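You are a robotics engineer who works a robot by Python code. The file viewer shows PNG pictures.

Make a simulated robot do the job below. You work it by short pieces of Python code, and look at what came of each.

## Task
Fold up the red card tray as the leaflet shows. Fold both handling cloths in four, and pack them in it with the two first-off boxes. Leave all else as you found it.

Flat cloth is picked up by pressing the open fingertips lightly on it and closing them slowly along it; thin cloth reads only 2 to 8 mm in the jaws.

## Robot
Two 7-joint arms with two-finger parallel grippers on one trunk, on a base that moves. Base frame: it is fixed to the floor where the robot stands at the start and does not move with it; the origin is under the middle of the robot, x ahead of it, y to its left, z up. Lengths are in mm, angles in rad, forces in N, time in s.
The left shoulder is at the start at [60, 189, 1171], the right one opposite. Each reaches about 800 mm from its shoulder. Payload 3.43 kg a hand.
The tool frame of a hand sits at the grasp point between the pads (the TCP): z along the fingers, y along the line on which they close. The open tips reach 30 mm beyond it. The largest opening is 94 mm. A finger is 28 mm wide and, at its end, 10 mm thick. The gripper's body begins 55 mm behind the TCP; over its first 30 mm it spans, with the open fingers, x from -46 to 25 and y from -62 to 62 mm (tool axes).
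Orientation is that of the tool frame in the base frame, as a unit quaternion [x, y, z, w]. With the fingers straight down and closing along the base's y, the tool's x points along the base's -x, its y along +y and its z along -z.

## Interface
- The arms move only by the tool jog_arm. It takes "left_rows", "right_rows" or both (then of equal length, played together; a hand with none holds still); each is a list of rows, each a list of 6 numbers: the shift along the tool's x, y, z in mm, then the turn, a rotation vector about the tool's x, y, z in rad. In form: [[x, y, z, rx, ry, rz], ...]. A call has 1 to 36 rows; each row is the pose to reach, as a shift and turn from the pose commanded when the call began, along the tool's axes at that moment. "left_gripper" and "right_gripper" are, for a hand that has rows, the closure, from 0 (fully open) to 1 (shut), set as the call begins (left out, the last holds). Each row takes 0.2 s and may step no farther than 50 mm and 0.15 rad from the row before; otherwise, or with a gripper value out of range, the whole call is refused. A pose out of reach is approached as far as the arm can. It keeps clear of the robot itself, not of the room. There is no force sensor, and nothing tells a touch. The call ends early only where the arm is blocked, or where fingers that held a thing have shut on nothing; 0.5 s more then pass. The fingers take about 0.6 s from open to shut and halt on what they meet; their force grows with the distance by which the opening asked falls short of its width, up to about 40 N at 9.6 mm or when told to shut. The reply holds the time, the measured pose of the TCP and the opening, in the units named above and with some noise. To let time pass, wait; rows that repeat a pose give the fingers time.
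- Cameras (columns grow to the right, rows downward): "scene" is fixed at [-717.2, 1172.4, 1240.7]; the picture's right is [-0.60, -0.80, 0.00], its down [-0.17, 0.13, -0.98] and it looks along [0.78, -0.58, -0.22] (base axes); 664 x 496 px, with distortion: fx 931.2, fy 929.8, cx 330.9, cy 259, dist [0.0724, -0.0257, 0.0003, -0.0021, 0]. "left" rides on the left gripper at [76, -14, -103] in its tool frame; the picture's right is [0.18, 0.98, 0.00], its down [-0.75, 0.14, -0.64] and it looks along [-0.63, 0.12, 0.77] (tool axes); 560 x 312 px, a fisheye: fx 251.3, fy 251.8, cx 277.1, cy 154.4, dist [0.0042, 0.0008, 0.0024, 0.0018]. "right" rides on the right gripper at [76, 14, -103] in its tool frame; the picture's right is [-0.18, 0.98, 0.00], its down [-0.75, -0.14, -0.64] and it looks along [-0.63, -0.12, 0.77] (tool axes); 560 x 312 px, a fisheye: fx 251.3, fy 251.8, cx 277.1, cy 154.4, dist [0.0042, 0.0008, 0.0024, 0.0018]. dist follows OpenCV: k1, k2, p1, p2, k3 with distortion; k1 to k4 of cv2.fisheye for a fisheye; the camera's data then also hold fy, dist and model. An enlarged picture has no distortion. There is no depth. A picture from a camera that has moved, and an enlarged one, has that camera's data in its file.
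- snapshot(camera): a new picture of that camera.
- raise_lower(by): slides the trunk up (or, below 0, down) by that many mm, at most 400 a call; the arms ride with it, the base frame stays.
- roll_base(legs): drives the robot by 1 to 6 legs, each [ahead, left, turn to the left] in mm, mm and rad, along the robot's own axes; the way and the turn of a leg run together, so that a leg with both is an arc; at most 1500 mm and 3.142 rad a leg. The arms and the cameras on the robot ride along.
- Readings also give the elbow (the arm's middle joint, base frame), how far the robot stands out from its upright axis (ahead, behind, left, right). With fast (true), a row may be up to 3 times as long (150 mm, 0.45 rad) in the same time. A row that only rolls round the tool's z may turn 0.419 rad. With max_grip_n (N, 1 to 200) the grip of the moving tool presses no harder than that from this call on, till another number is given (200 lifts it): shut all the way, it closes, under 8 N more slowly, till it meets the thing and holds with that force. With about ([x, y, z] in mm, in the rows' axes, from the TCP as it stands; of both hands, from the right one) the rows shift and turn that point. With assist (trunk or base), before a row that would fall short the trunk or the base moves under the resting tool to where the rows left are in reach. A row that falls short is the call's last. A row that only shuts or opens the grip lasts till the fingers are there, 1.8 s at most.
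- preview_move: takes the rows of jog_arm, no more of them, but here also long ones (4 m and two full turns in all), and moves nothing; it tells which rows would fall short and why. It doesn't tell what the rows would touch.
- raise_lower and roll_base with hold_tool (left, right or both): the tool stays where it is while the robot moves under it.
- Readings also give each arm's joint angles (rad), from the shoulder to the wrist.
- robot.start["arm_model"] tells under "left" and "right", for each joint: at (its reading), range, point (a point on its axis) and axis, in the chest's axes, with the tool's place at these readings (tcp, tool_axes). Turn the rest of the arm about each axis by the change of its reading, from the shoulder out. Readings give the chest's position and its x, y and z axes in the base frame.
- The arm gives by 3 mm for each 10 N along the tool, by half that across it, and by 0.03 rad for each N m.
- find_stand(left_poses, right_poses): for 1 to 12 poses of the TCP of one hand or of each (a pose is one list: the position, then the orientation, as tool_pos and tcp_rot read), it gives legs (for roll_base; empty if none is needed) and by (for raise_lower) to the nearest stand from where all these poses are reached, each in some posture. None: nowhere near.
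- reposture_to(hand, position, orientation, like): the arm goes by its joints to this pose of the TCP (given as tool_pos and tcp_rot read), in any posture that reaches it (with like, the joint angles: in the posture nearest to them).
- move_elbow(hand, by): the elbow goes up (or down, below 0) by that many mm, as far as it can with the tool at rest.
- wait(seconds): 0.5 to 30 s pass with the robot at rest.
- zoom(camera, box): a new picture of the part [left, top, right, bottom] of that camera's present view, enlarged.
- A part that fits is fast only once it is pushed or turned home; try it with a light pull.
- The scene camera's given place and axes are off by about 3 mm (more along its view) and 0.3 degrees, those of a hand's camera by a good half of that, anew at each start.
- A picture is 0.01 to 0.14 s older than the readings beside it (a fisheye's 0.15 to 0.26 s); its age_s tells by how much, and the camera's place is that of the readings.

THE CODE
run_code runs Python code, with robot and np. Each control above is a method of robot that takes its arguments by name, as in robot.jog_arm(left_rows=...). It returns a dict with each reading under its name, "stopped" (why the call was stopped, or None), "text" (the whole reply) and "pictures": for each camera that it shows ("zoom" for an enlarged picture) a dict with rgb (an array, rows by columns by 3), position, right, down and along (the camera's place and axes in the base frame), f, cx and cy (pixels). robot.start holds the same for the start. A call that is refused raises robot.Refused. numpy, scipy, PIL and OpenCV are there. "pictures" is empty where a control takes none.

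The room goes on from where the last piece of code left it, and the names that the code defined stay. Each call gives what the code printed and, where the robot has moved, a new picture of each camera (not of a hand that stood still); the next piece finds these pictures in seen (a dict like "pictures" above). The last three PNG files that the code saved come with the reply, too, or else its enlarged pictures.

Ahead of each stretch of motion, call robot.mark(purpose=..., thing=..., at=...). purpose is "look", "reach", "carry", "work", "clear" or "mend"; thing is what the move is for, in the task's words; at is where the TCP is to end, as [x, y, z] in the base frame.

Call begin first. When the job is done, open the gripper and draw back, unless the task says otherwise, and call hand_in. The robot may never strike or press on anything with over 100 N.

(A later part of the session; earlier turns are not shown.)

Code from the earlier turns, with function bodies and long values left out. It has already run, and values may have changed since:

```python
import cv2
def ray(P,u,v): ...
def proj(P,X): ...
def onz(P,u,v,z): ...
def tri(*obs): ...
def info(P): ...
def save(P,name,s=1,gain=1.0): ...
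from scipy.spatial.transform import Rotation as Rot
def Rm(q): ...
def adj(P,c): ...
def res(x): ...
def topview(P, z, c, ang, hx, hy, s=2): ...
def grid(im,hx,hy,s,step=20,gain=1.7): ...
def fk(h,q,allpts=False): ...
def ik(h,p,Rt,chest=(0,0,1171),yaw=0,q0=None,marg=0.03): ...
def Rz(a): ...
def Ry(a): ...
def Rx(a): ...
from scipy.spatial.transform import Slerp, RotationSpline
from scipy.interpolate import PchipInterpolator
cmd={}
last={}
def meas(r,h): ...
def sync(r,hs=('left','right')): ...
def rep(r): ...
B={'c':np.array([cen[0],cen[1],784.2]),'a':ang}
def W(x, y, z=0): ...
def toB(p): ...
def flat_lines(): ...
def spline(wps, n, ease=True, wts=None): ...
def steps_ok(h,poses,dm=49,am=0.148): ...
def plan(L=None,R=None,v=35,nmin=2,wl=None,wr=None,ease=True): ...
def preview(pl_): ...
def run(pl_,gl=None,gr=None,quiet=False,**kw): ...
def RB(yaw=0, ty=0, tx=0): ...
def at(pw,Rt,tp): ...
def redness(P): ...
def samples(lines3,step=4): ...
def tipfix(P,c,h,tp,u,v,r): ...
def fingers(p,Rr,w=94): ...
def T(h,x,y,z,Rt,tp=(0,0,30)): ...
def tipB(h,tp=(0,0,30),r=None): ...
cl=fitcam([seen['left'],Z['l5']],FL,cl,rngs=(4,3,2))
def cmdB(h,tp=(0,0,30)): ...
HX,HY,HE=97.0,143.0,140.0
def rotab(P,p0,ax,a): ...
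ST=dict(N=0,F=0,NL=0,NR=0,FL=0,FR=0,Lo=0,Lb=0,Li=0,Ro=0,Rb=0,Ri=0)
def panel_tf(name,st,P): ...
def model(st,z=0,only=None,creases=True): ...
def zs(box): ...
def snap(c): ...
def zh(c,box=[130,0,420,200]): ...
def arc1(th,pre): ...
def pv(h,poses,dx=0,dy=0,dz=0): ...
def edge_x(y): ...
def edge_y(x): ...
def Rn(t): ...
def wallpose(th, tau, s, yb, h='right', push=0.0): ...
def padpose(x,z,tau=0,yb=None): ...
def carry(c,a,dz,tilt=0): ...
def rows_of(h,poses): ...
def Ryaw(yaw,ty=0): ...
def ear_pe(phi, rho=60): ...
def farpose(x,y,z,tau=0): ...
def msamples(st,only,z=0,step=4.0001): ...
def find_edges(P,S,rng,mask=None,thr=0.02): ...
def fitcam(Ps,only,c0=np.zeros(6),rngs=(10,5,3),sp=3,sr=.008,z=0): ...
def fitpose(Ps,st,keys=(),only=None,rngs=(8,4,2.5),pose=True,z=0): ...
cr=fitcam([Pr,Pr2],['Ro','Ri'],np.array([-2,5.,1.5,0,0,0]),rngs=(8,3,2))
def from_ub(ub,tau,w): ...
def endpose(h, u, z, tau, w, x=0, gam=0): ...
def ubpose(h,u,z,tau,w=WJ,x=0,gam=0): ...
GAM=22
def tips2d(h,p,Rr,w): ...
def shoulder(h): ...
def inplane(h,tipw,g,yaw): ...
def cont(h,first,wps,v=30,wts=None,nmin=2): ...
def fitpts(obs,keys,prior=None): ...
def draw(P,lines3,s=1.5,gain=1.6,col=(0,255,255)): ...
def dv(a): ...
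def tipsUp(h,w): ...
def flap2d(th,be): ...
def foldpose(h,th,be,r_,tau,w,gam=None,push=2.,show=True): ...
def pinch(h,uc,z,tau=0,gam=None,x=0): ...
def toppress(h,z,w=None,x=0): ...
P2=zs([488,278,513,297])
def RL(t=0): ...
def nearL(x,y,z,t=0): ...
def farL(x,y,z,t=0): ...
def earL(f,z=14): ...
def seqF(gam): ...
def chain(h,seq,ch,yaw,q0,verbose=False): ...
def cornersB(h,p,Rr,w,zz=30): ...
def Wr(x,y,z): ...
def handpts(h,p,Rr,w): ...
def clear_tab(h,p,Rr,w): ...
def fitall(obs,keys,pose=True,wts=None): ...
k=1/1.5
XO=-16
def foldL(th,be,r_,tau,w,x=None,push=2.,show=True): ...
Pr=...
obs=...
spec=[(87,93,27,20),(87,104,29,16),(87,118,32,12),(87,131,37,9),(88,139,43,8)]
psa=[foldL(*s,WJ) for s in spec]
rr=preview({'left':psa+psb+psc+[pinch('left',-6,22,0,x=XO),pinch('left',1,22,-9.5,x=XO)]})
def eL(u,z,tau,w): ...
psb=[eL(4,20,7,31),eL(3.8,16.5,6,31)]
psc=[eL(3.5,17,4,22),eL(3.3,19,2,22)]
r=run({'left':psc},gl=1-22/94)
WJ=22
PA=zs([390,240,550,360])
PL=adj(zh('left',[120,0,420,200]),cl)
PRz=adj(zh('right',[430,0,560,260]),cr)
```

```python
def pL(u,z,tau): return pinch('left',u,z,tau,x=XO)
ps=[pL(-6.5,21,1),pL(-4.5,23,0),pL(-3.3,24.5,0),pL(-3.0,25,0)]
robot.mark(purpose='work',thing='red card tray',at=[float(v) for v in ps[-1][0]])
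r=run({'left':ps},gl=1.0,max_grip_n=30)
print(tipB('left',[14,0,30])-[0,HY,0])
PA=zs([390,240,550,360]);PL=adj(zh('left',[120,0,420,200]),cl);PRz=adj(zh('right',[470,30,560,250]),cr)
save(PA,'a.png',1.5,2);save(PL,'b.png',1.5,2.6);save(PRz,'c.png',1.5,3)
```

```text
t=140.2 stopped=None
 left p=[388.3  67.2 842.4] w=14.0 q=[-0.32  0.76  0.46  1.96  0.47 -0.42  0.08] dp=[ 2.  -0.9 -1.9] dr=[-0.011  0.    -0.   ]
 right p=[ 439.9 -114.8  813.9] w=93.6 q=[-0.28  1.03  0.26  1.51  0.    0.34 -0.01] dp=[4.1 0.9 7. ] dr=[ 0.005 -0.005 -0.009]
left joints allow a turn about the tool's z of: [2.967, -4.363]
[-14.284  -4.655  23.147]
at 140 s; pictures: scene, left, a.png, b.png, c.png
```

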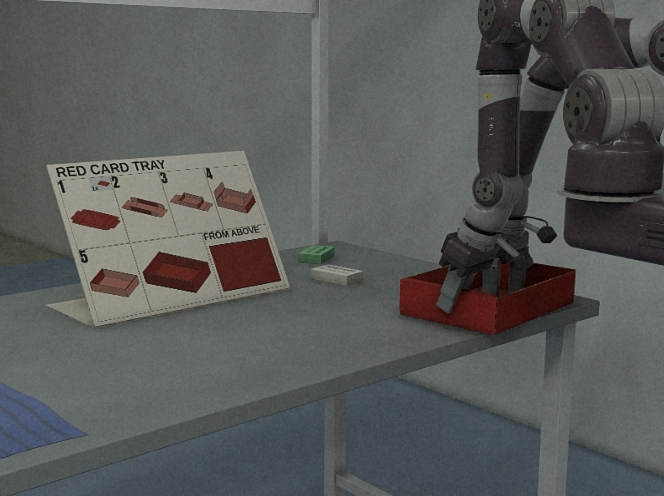

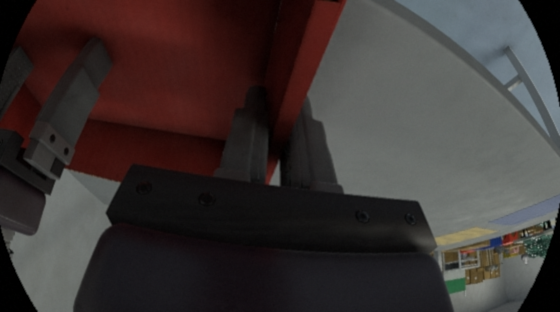

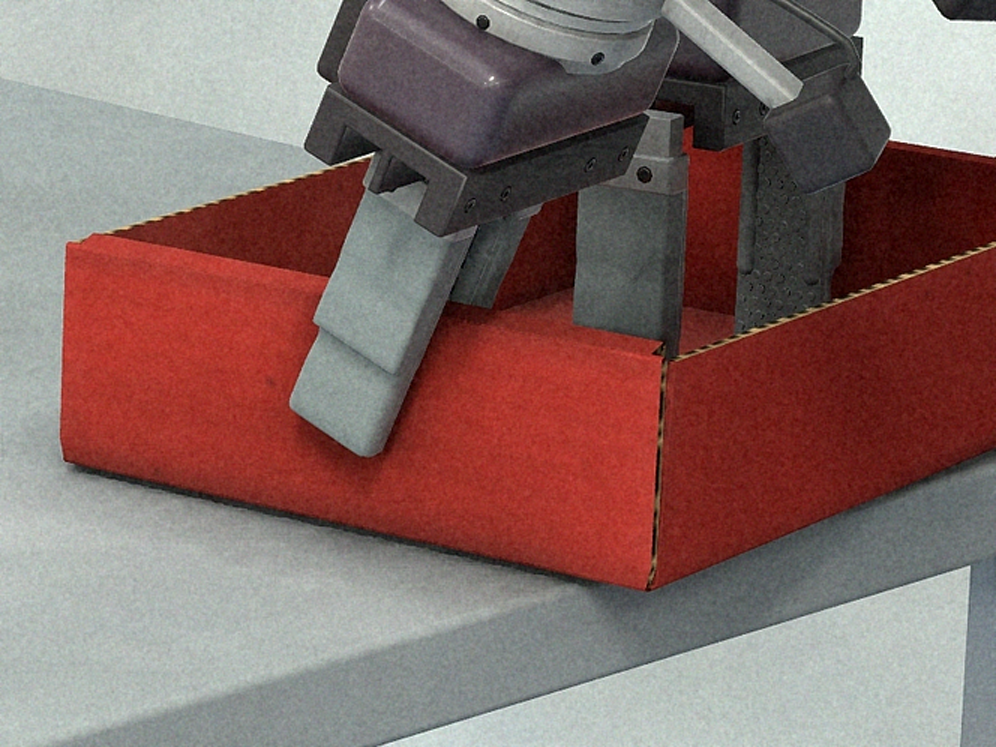

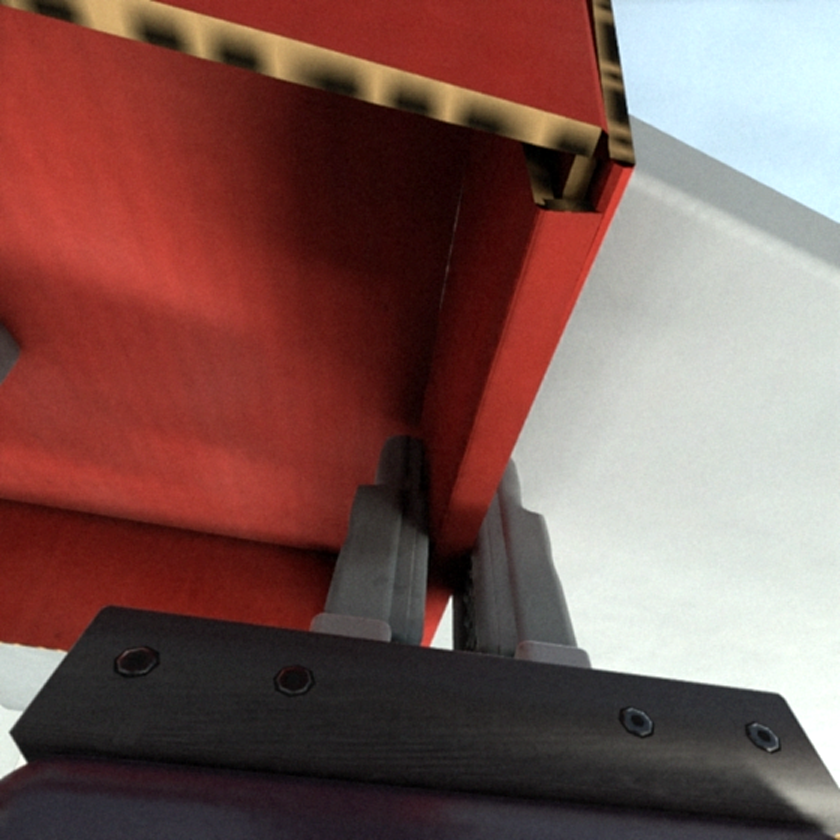

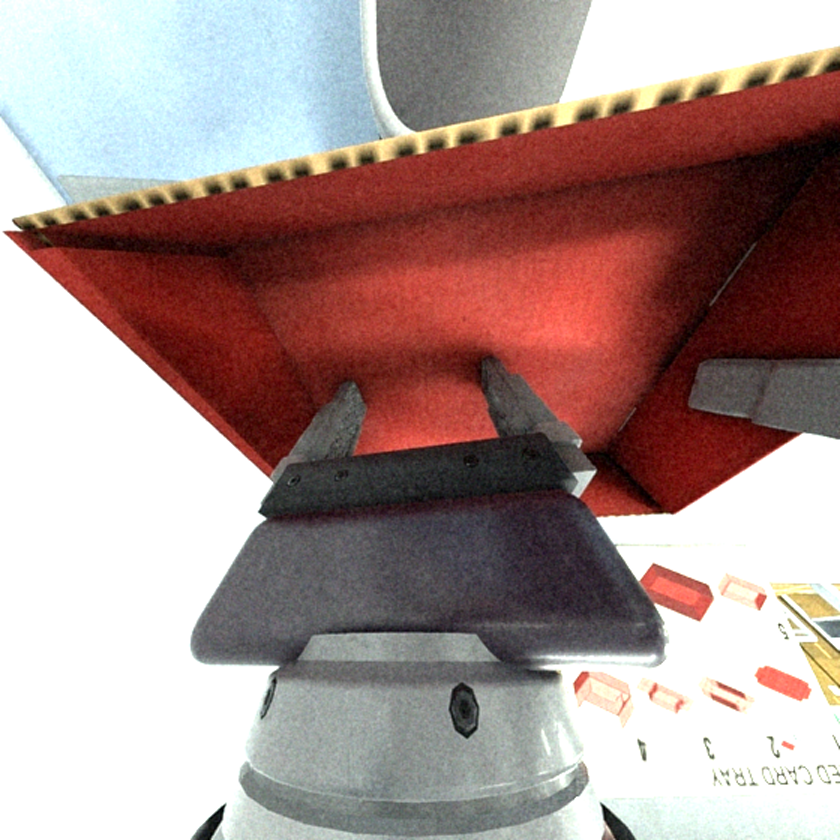

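```python
ps=[pL(-2.5,22.5,-2),pL(-0.5,21.2,-6),pL(1.5,20.5,-9.5),pL(1.5,20,-9.5)]
print(steps_ok('left',ps));preview({'left':ps})
robot.mark(purpose='work',thing='red card tray',at=[float(v) for v in ps[-1][0]])
r=run({'left':ps})
print(tipB('left',[14,0,30])-[0,HY,0])
PA=zs([390,240,550,360]);PL=adj(zh('left',[120,0,420,200]),cl);PRz=adj(zh('right',[470,30,560,250]),cr)
save(PA,'a.png',1.5,2);save(PL,'b.png',1.5,2.6);save(PRz,'c.png',1.5,3)
```

```text
True
preview: every row is in reach
t=141.2 stopped=None
 left p=[388.5  66.6 840. ] w=15.2 q=[-0.39  0.86  0.32  1.98  0.88 -0.41 -0.29] dp=[ 2.  -0.5  1.2] dr=[-0.042 -0.006 -0.002]
 right p=[ 440.1 -114.9  813.5] w=93.6 q=[-0.29  1.03  0.26  1.5  -0.01  0.34  0.01] dp=[4.3 0.8 6.6] dr=[-0.002 -0.01  -0.011]
left joints allow a turn about the tool's z of: [2.618, -4.538]
[-14.228  -0.863  20.996]
at 141 s; pictures: scene, left, a.png, b.png, c.png
```

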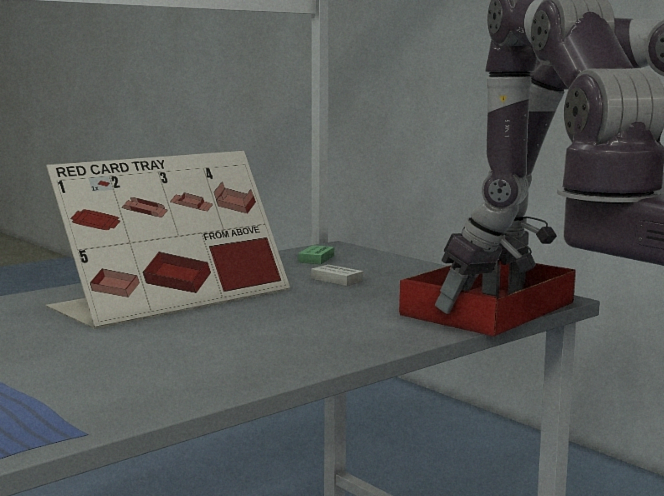

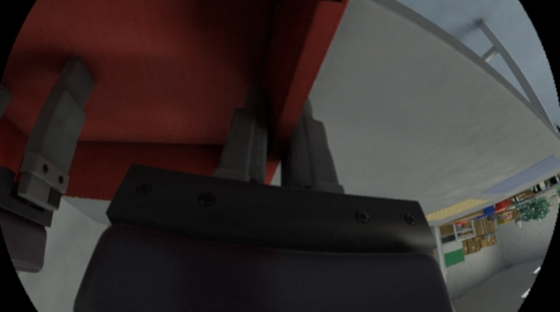

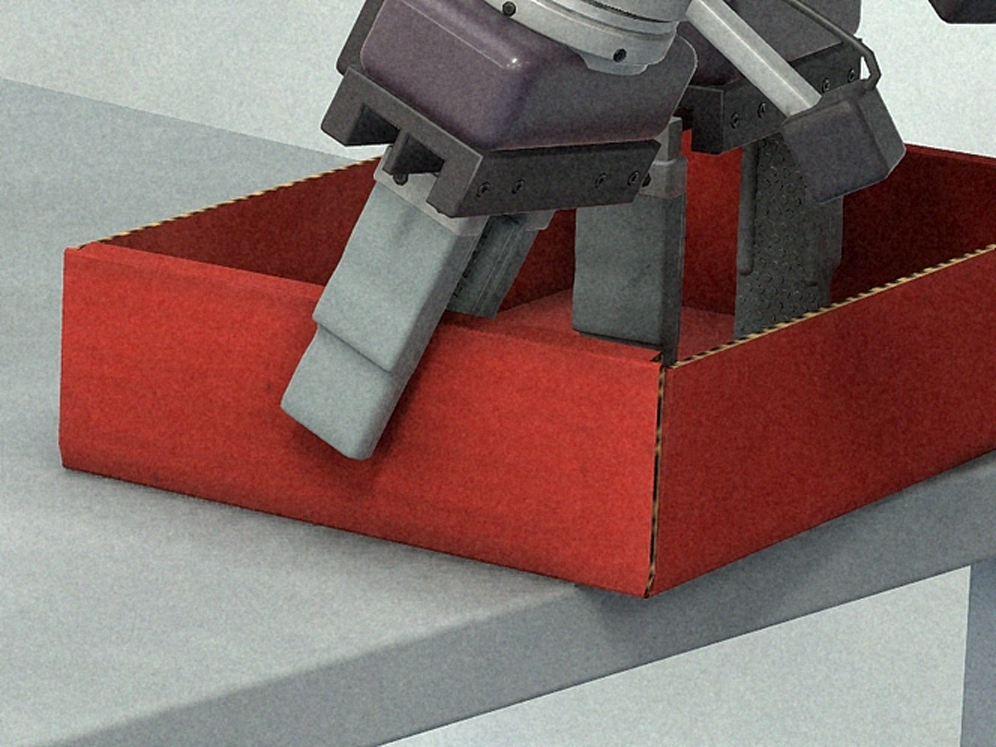

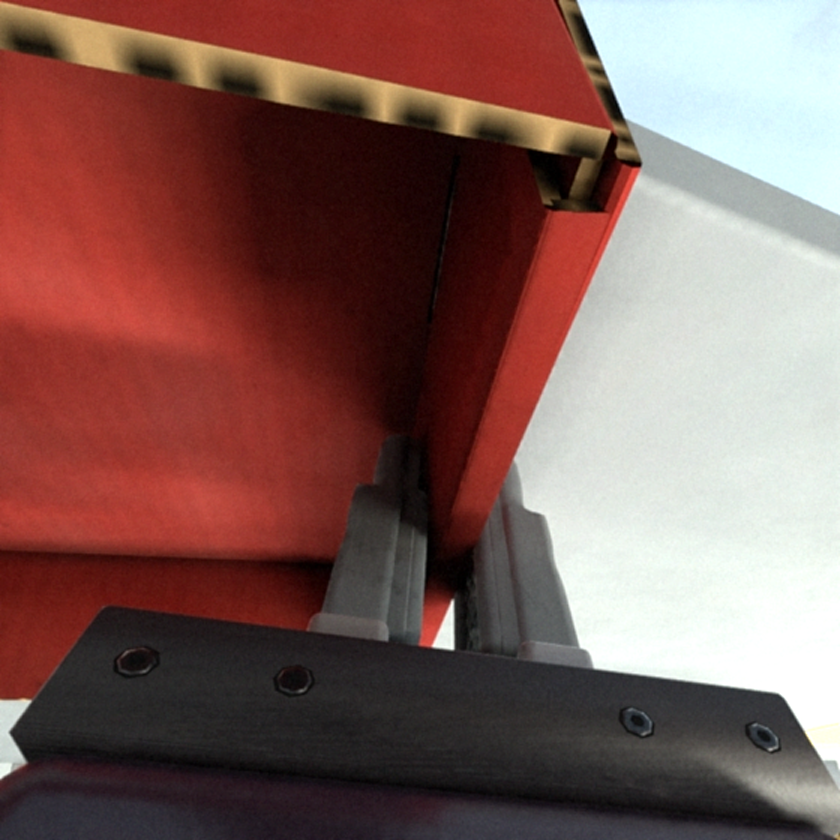

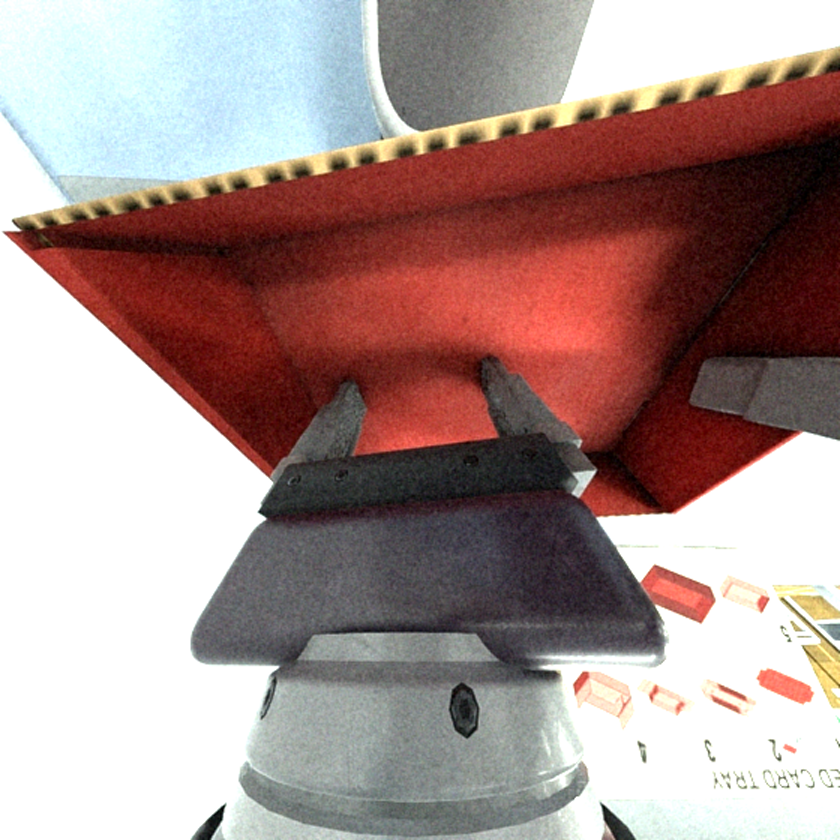

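```python
X=W(-51,135,0);Pl=snap('left');uv=proj(adj(Pl,cl),X)[0];print(uv)
P1=zh('left',[int(uv[0]-30),int(uv[1]-30),int(uv[0]+30),int(uv[1]+30)])
Pr=snap('right');uv=proj(adj(Pr,cr),X)[0];print(uv)
P2=zh('right',[int(uv[0]-30),max(0,int(uv[1]-30)),min(560,int(uv[0]+30)),int(uv[1]+30)])
uv=proj(adj(Pr,cr),W(51,135,0))[0]
P3=zh('right',[int(uv[0]-30),max(0,int(uv[1]-30)),min(560,int(uv[0]+30)),int(uv[1]+30)])
save(P1,'a.png',1.2,3.5);save(P2,'b.png',1.2,4);save(P3,'c.png',1.2,4)
```

```text
[274.933  13.948]
Traceback (most recent call last):
  File "code111", line 3, in <module>
    P1=zh('left',[int(uv[0]-30),int(uv[1]-30),int(uv[0]+30),int(uv[1]+30)])
  File "code23", line 3, in zh
    def zh(c,box=[130,0,420,200]): return robot.zoom(camera=c,box=box)['pictures']['zoom']
                                          ~~~~~~~~~~^^^^^^^^^^^^^^^^^^
Refused: -16 is not a number from 0 to 312
at 141 s; pictures: none, as the robot has not moved
```

```python
def zat(c,X,s=30):
    P=adj(snap(c),cl if c=='left' else cr);u,v=proj(P,X)[0]
    return adj(zh(c,[int(max(0,u-s)),int(max(0,v-s)),int(min(560,u+s)),int(min(312,v+s))]),cl if c=='left' else cr)
P1=zat('left',W(-51,135,0));P2=zat('right',W(-51,135,0));P3=zat('right',W(51,135,0))
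save(P1,'a.png',1.2,3.5);save(P2,'b.png',1.2,4);save(P3,'c.png',1.2,4)
```

```text
at 141 s; pictures: a.png, b.png, c.png
```

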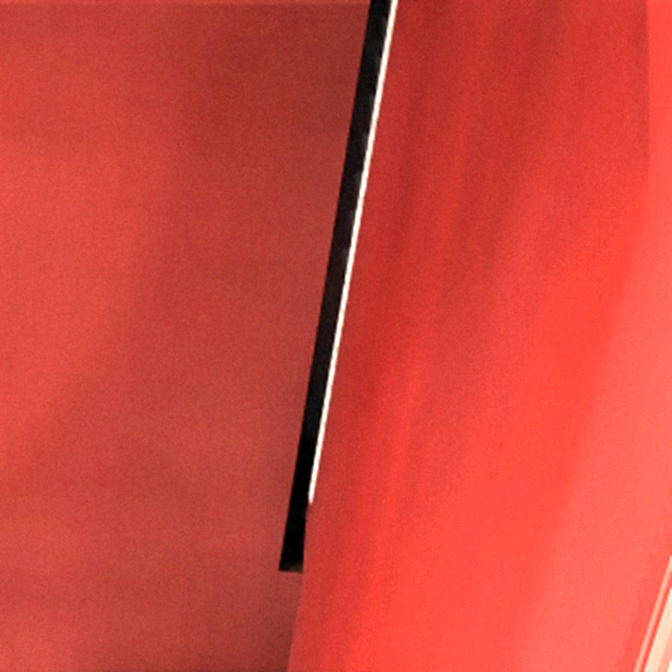

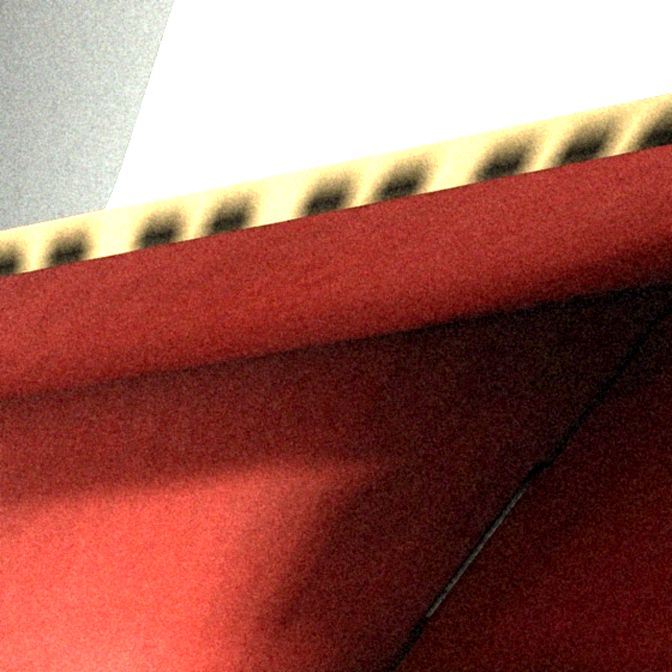

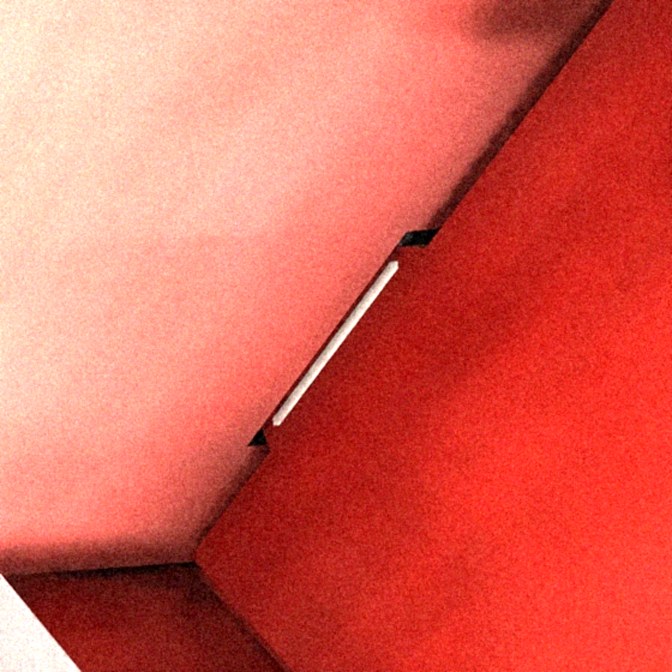

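```python
P1=zs([484,288,509,307]);P2=zs([394,270,419,289])
save(np.hstack([P1['rgb'],P2['rgb']]),'a.png',1,2.4)
P3=zat('left',W(-95,139,62),32);save(P3,'b.png',1.2,2)
ST.update(Lo=88,Lb=80,Li=104)
save(draw(P3,model(ST,z=-3,only=['Lo','Lb','Li']),1.2,2),'c.png')
```

```text
at 141 s; pictures: a.png, b.png, c.png
```

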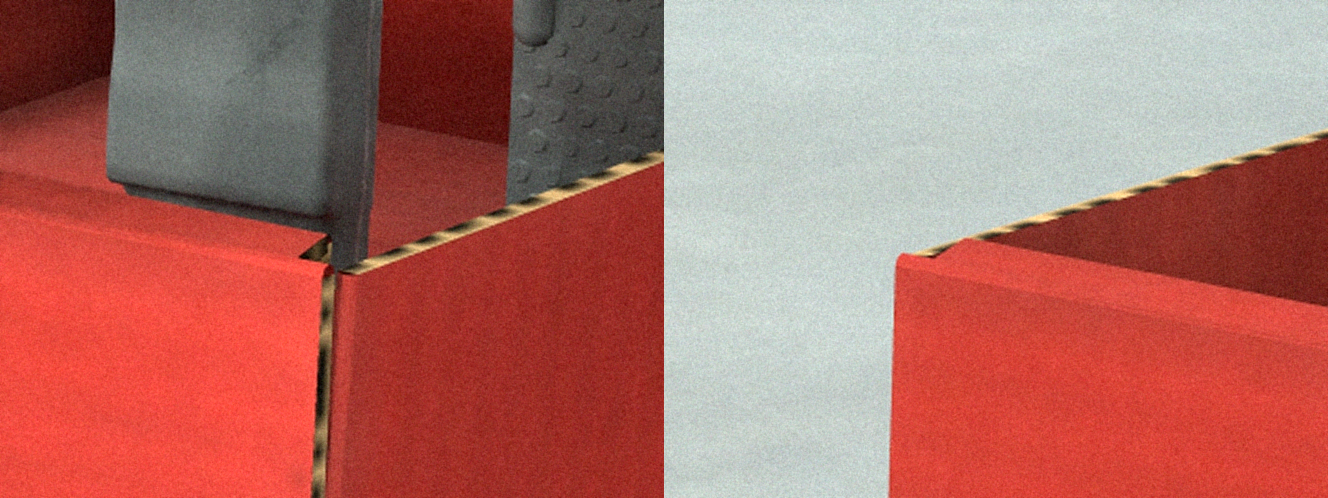

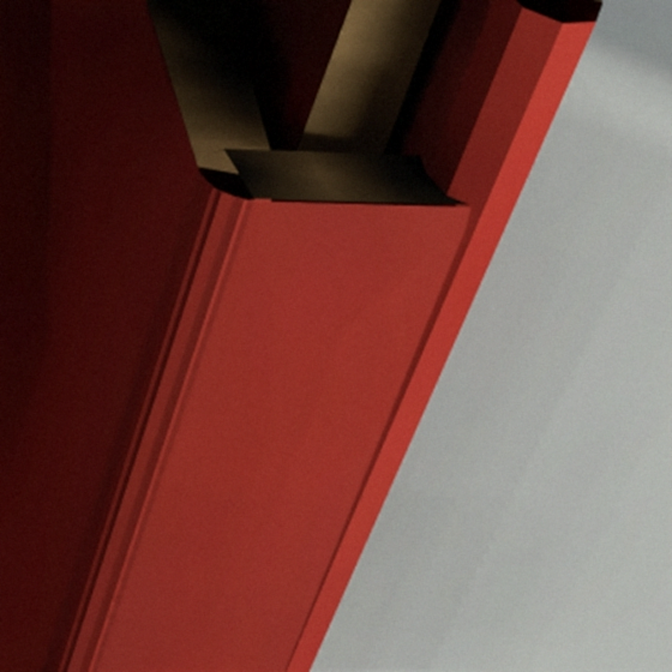

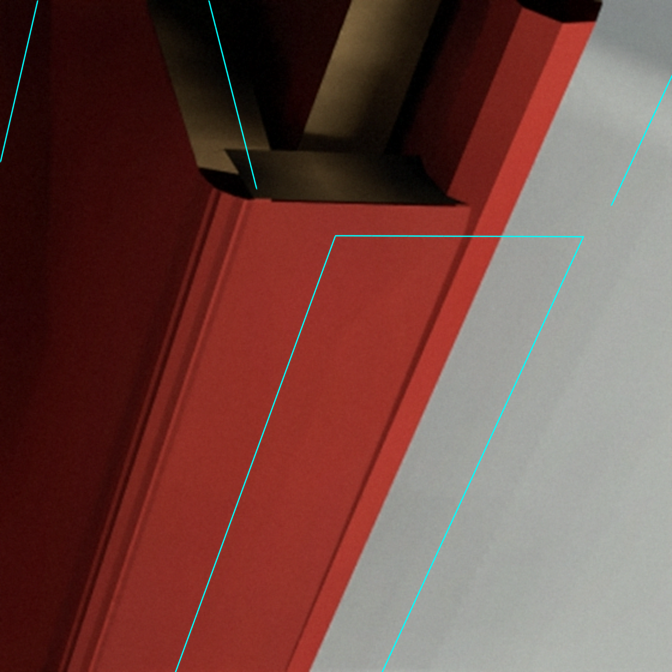

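```python
robot.mark(purpose='work',thing='red card tray',at=[float(v) for v in pL(1.5,15,-9.5)[0]])
r=run({'left':[pL(1.5,17.5,-9.5),pL(1.5,15,-9.5)]})
P3=zat('right',W(51,135,0))
WJ=34
ps=[pL(0.5,20,-9),pL(-1.5,26,-6),pL(-3.5,44,-2),pinch('left',-4,64,0,x=-10),pinch('left',3,72,0,x=-4),toppress('left',70,x=0)]
print(steps_ok('left',ps))
robot.mark(purpose='reach',thing='red card tray',at=[float(v) for v in ps[-1][0]])
r=run({'left':ps},gl=1-WJ/94)
print(tipsUp('left',WJ))
P4=zat('right',W(51,135,0));P1=zs([484,288,509,307]);P2=zs([430,270,480,307])
save(np.hstack([P3['rgb'],P4['rgb']]),'a.png',1,4);save(np.hstack([P1['rgb'],P2['rgb'][:P1['rgb'].shape[0]]]) if P2['rgb'].shape[0]>=P1['rgb'].shape[0] else P1,'b.png',1,2.4)
PL=adj(zh('left',[120,0,420,200]),cl);save(draw(PL,fingers(*meas(r,'left'),WJ),gain=2.4),'c.png')
```

```text
t=141.8 stopped=None
 left p=[388.6  66.5 840. ] w=15.2 q=[-0.39  0.87  0.32  1.97  0.89 -0.41 -0.3 ] dp=[ 2.1 -0.6  6.2] dr=[-0.04  -0.006 -0.004]
 right p=[ 440.1 -114.9  813.5] w=93.6 q=[-0.28  1.03  0.26  1.5  -0.01  0.34  0.01] dp=[4.3 0.8 6.6] dr=[-0.001 -0.01  -0.011]
left joints allow a turn about the tool's z of: [2.618, -4.538]
True
t=143.6 stopped=None
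 left p=[399.2  89.1 889.5] w=34.4 q=[-0.24  0.64  0.39  2.04  0.56 -0.33 -0.1 ] dp=[ 1.4 -0.3  0.2] dr=[ 0.001  0.002 -0.   ]
 right p=[ 440.2 -114.9  813.5] w=93.6 q=[-0.29  1.03  0.26  1.5  -0.01  0.34  0.01] dp=[4.4 0.8 6.6] dr=[-0.001 -0.008 -0.011]
left joints allow a turn about the tool's z of: [2.967, -4.887]
[(np.float64(-2.3), np.float64(70.2)), (np.float64(31.7), np.float64(70.3))]
at 144 s; pictures: scene, left, a.png, b.png, c.png
```

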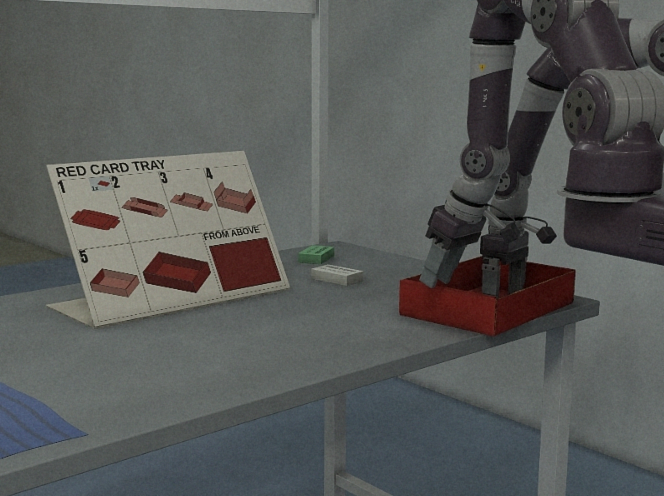

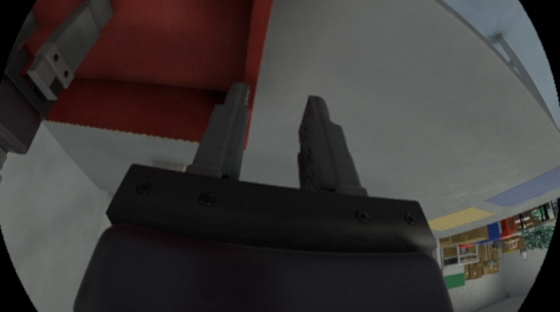

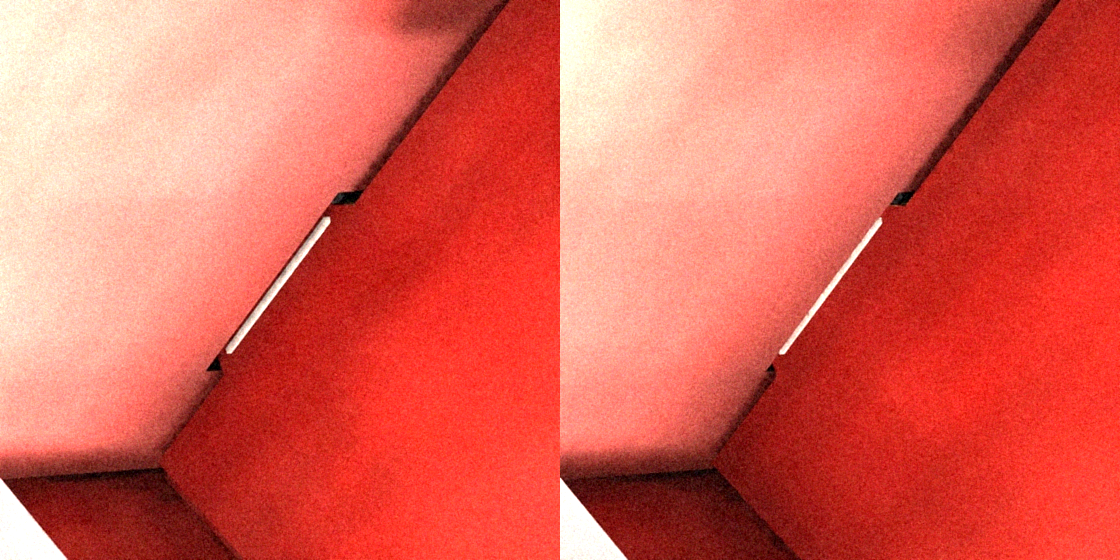

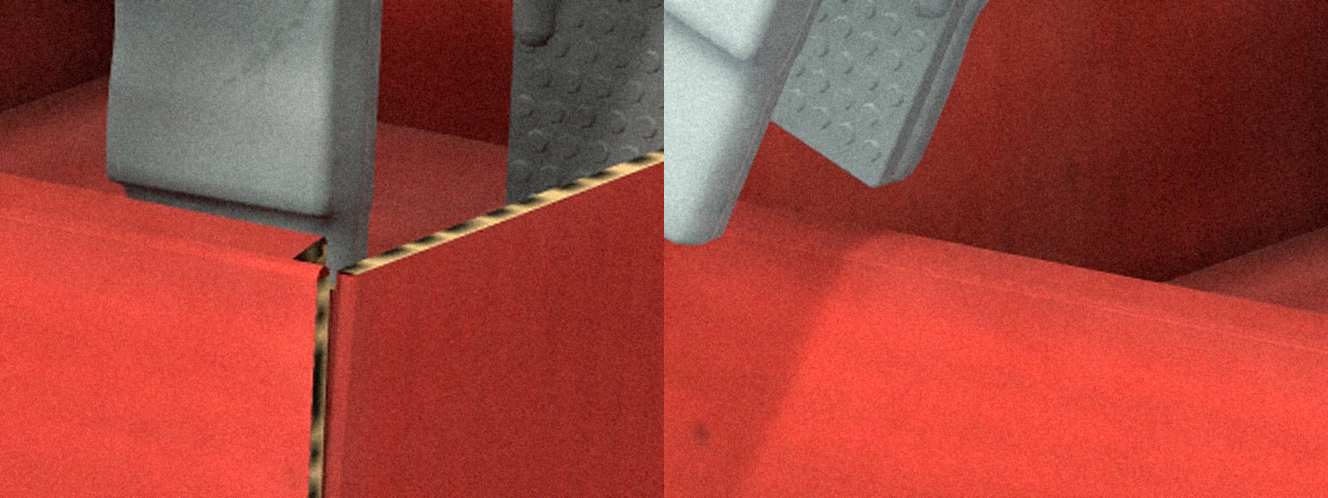

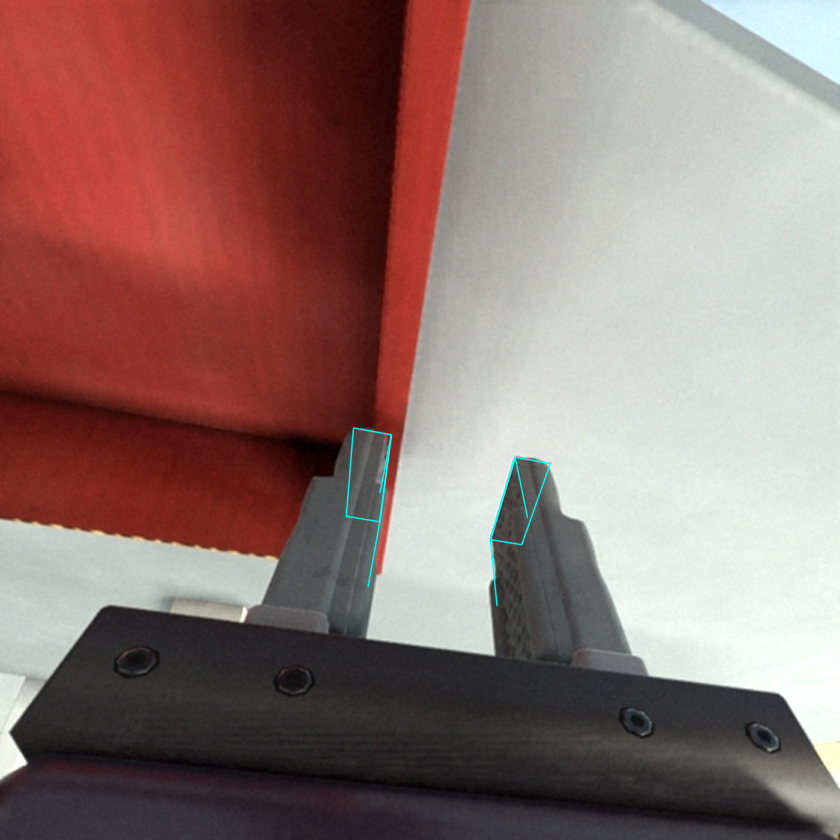

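```python
ps=[endpose('left',-0.5+WJ,z,0,WJ,x=0,gam=GAM) for z in(65,61,57.5,56)]
robot.mark(purpose='work',thing='red card tray',at=[float(v) for v in ps[-1][0]])
r=run({'left':ps})
print(tipsUp('left',WJ))
P3=zat('right',W(-51,135,0));P4=zat('right',W(51,135,0));P1=zs([484,288,509,307]);P2=zs([394,270,419,289])
save(np.hstack([cv2.resize(P3['rgb'],(560,560)),P4['rgb']]),'a.png',1,4);save(np.hstack([P1['rgb'],P2['rgb']]),'b.png',1,2.4)
```

```text
t=144.5 stopped=None
 left p=[399.5  89.3 882.1] w=34.0 q=[-0.24  0.65  0.43  2.02  0.5  -0.35 -0.04] dp=[ 2.  -1.3  6.8] dr=[-0.006 -0.006  0.   ]
 right p=[ 440.1 -114.9  813.5] w=93.6 q=[-0.29  1.04  0.26  1.5  -0.01  0.34  0.01] dp=[4.3 0.8 6.6] dr=[-0.001 -0.01  -0.011]
left joints allow a turn about the tool's z of: [2.967, -4.887]
[(np.float64(-2.5), np.float64(63.0)), (np.float64(31.5), np.float64(62.7))]
at 145 s; pictures: scene, left, a.png, b.png
```

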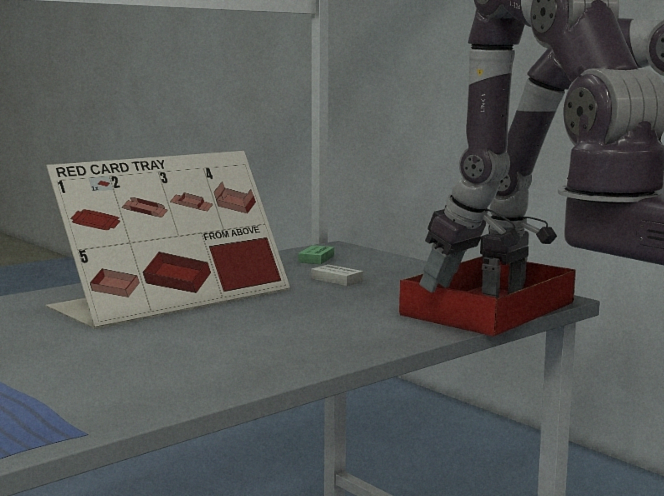

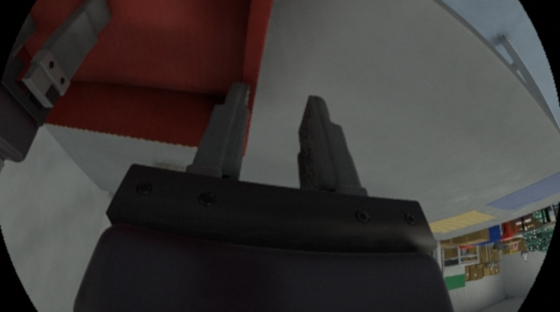

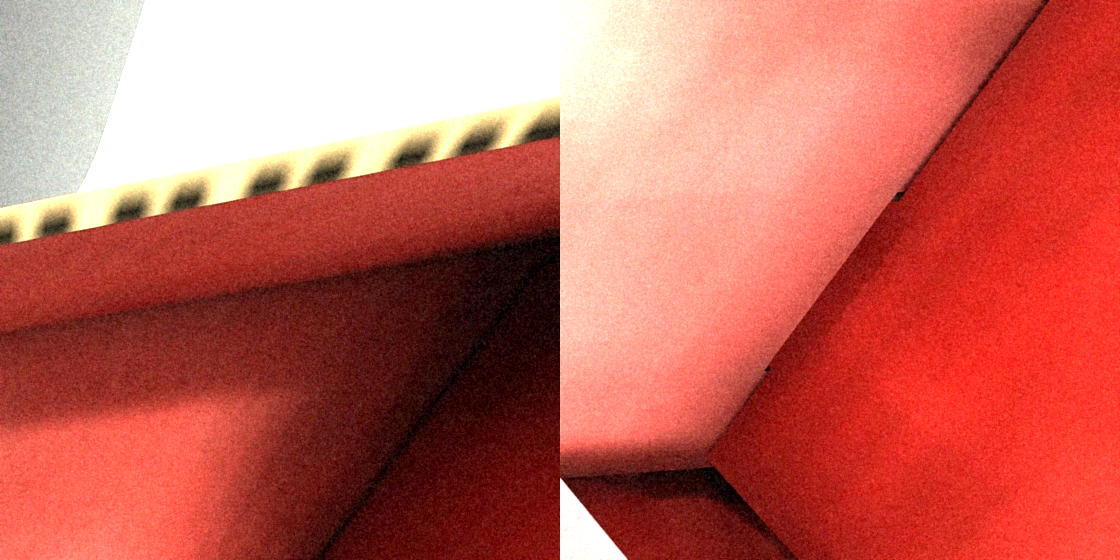

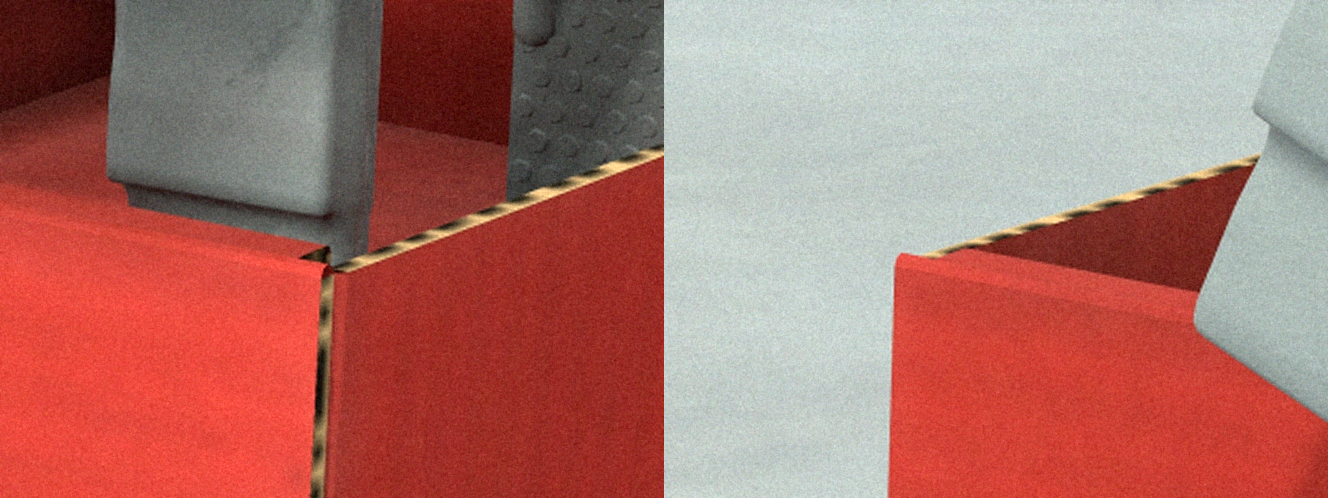

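```python
cT=np.array([495.,-45,784.2]);aT=0.065
pr0,Rr0=cmd['right'];pm,Rm=meas(last['r'],'right')
loc=toB(pm);da=aT-B['a']
psR=[]
fs=[0,.03,.12,.27,.46,.65,.82,.94,1.]
for f in fs:
    c=B['c']+f*(cT-B['c']);Q=Rz(B['a']+f*da)
    p=c+Q@loc;p[2]=pr0[2]+2.0
    psR.append((p,Rz(f*da)@Rm))
pl0,Rl0=cmd['left'];tipL=pl0+Rl0@np.array([0,0,30.])
path=PchipInterpolator([0,1,3,9],np.array([tipL,tipL+[0,2,20],tipL+[-2,28,70],[372,190,975]]))
psL=[]
for i in range(1,10):
    _,R_=inplane('left',path(i),np.interp(i,[0,3,9],[22,20,0]),B['a']*(1-i/9))
    if i<3: R_=Slerp([0,1],Rot.from_matrix([Rl0,R_]))(i/3).as_matrix()
    psL.append(at(path(i),R_,[0,0,30]))
pl_={'left':psL,'right':psR};print(steps_ok('left',psL),steps_ok('right',psR));rr=preview(pl_)
if steps_ok('left',psL) and 'every row' in rr['text']:
    robot.mark(purpose='carry',thing='red card tray',at=[float(v) for v in psR[-1][0]])
    r=run(pl_)
    B['c']=cT.copy();B['a']=aT;ST.update(Lo=90,Lb=90,Li=90,NL=90,FL=90,F=90)
    Pc=zs([330,220,640,380]);Pl=adj(snap('left'),cl)
    save(draw(Pc,model(ST,z=-3,only=['Lo','Ro','N','F'])),'a.png');save(draw(Pl,model(ST,only=['Lo','Ro','N','F']),2),'b.png')
    print(r['text'])
```

```text
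True True
preview: every row is in reach
Traceback (most recent call last):
  File "code116", line 21, in <module>
    r=run(pl_)
  File "code12", line 39, in run
    if not quiet or r['stopped']: rep(r)
                                  ~~~^^^
  File "code10", line 12, in rep
    p,Rr=meas(r,h)
         ~~~~^^^^^
  File "code10", line 5, in meas
    def meas(r,h): return np.array(r[h+'_tool_pos'],float),Rm(r[h+'_tcp_rot'])
                                                           ~~^^^^^^^^^^^^^^^^^
TypeError: 'numpy.ndarray' object is not callable
at 147 s; pictures: scene, right, left
```

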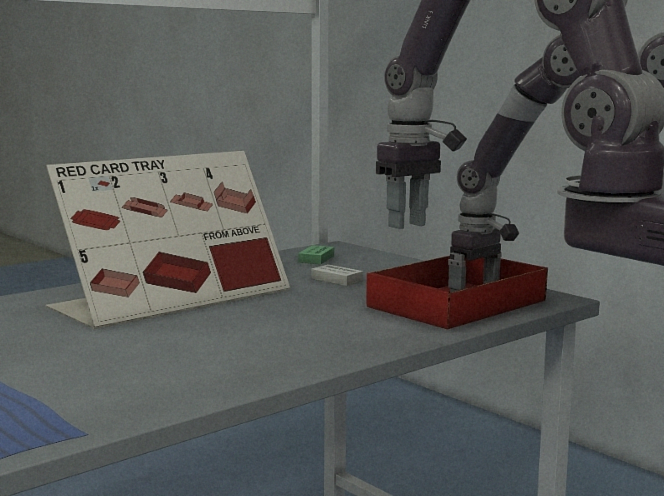

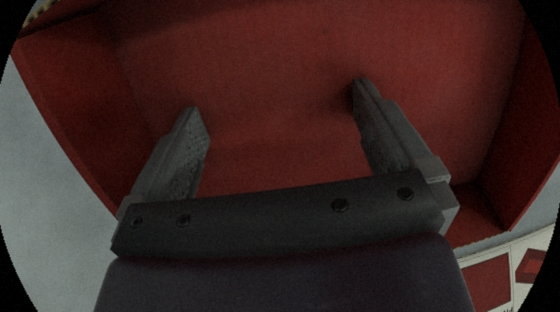

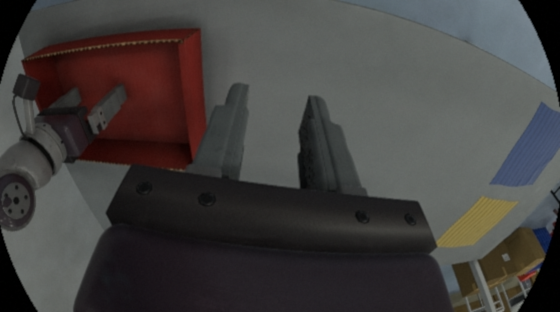

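```python
def Rm(q): return Rot.from_quat(q).as_matrix()
r=last['r'];rep(r);print(r['text'])
B['c']=cT.copy();B['a']=aT;ST.update(Lo=90,Lb=90,Li=90,NL=90,FL=90,F=90)
Pc=zs([330,220,640,380]);Pl=adj(snap('left'),cl)
PZ=adj(zh('left',[430,80,560,270]),cl)
save(draw(Pc,model(ST,z=-3,only=['Lo','Ro','N','F'])),'a.png');save(draw(Pl,model(ST,only=['Lo','Ro','N','F']),2),'b.png');save(PZ,'c.png',1.8,1.5)
```

```text
t=147.2 stopped=None
 left p=[ 373.6  189.9 1005.1] w=34.4 q=[ 0.13  0.37  0.24  2.    0.    0.53 -0.14] dp=[ 1.6 -0.1  0.1] dr=[-0.002  0.    -0.002]
 right p=[495.2 -94.  814. ] w=93.6 q=[-0.3   1.2   0.14  1.24 -0.01  0.56  0.18] dp=[-0.2  0.4  5.1] dr=[-0.003  0.004  0.005]
left joints allow a turn about the tool's z of: [2.793, -3.142] right joints allow a turn about the tool's z of: [2.793, -3.142]
time_s: 147.2
left_tool_pos: [373.6, 189.9, 1005.1]
left_tcp_rot: [0.001, 1.0, -0.001, 0.0]
left_gripper_width: 34.4
left_joint angles: [0.134, 0.374, 0.241, 1.998, 0.002, 0.527, -0.136]
left_elbow: [209.2, 168.2, 1427.0]
right_tool_pos: [495.2, -94.0, 814.0]
right_tcp_rot: [-0.064, 0.998, -0.003, 0.003]
right_gripper_width: 93.6
right_joint angles: [-0.297, 1.197, 0.143, 1.239, -0.012, 0.559, 0.176]
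right_elbow: [327.8, -144.1, 1230.1]
left joints allow a turn about the tool's z of: [2.793, -3.142]
right joints allow a turn about the tool's z of: [2.793, -3.142]
trunk travel left (down, up): [-738.0, 252.0]
robot x, y, heading: [-27.7, -46.7, -0.006]
stands out: [570.0, 240.0, 280.0, 270.0]
chest position: [-28.2, -43.6, 1169.1]
chest axes: [[1.0, -0.0029, 0.0001], [0.0029, 1.0, -0.0005], [-0.0001, 0.0005, 1.0]]
at 147 s; pictures: a.png, b.png, c.png
```

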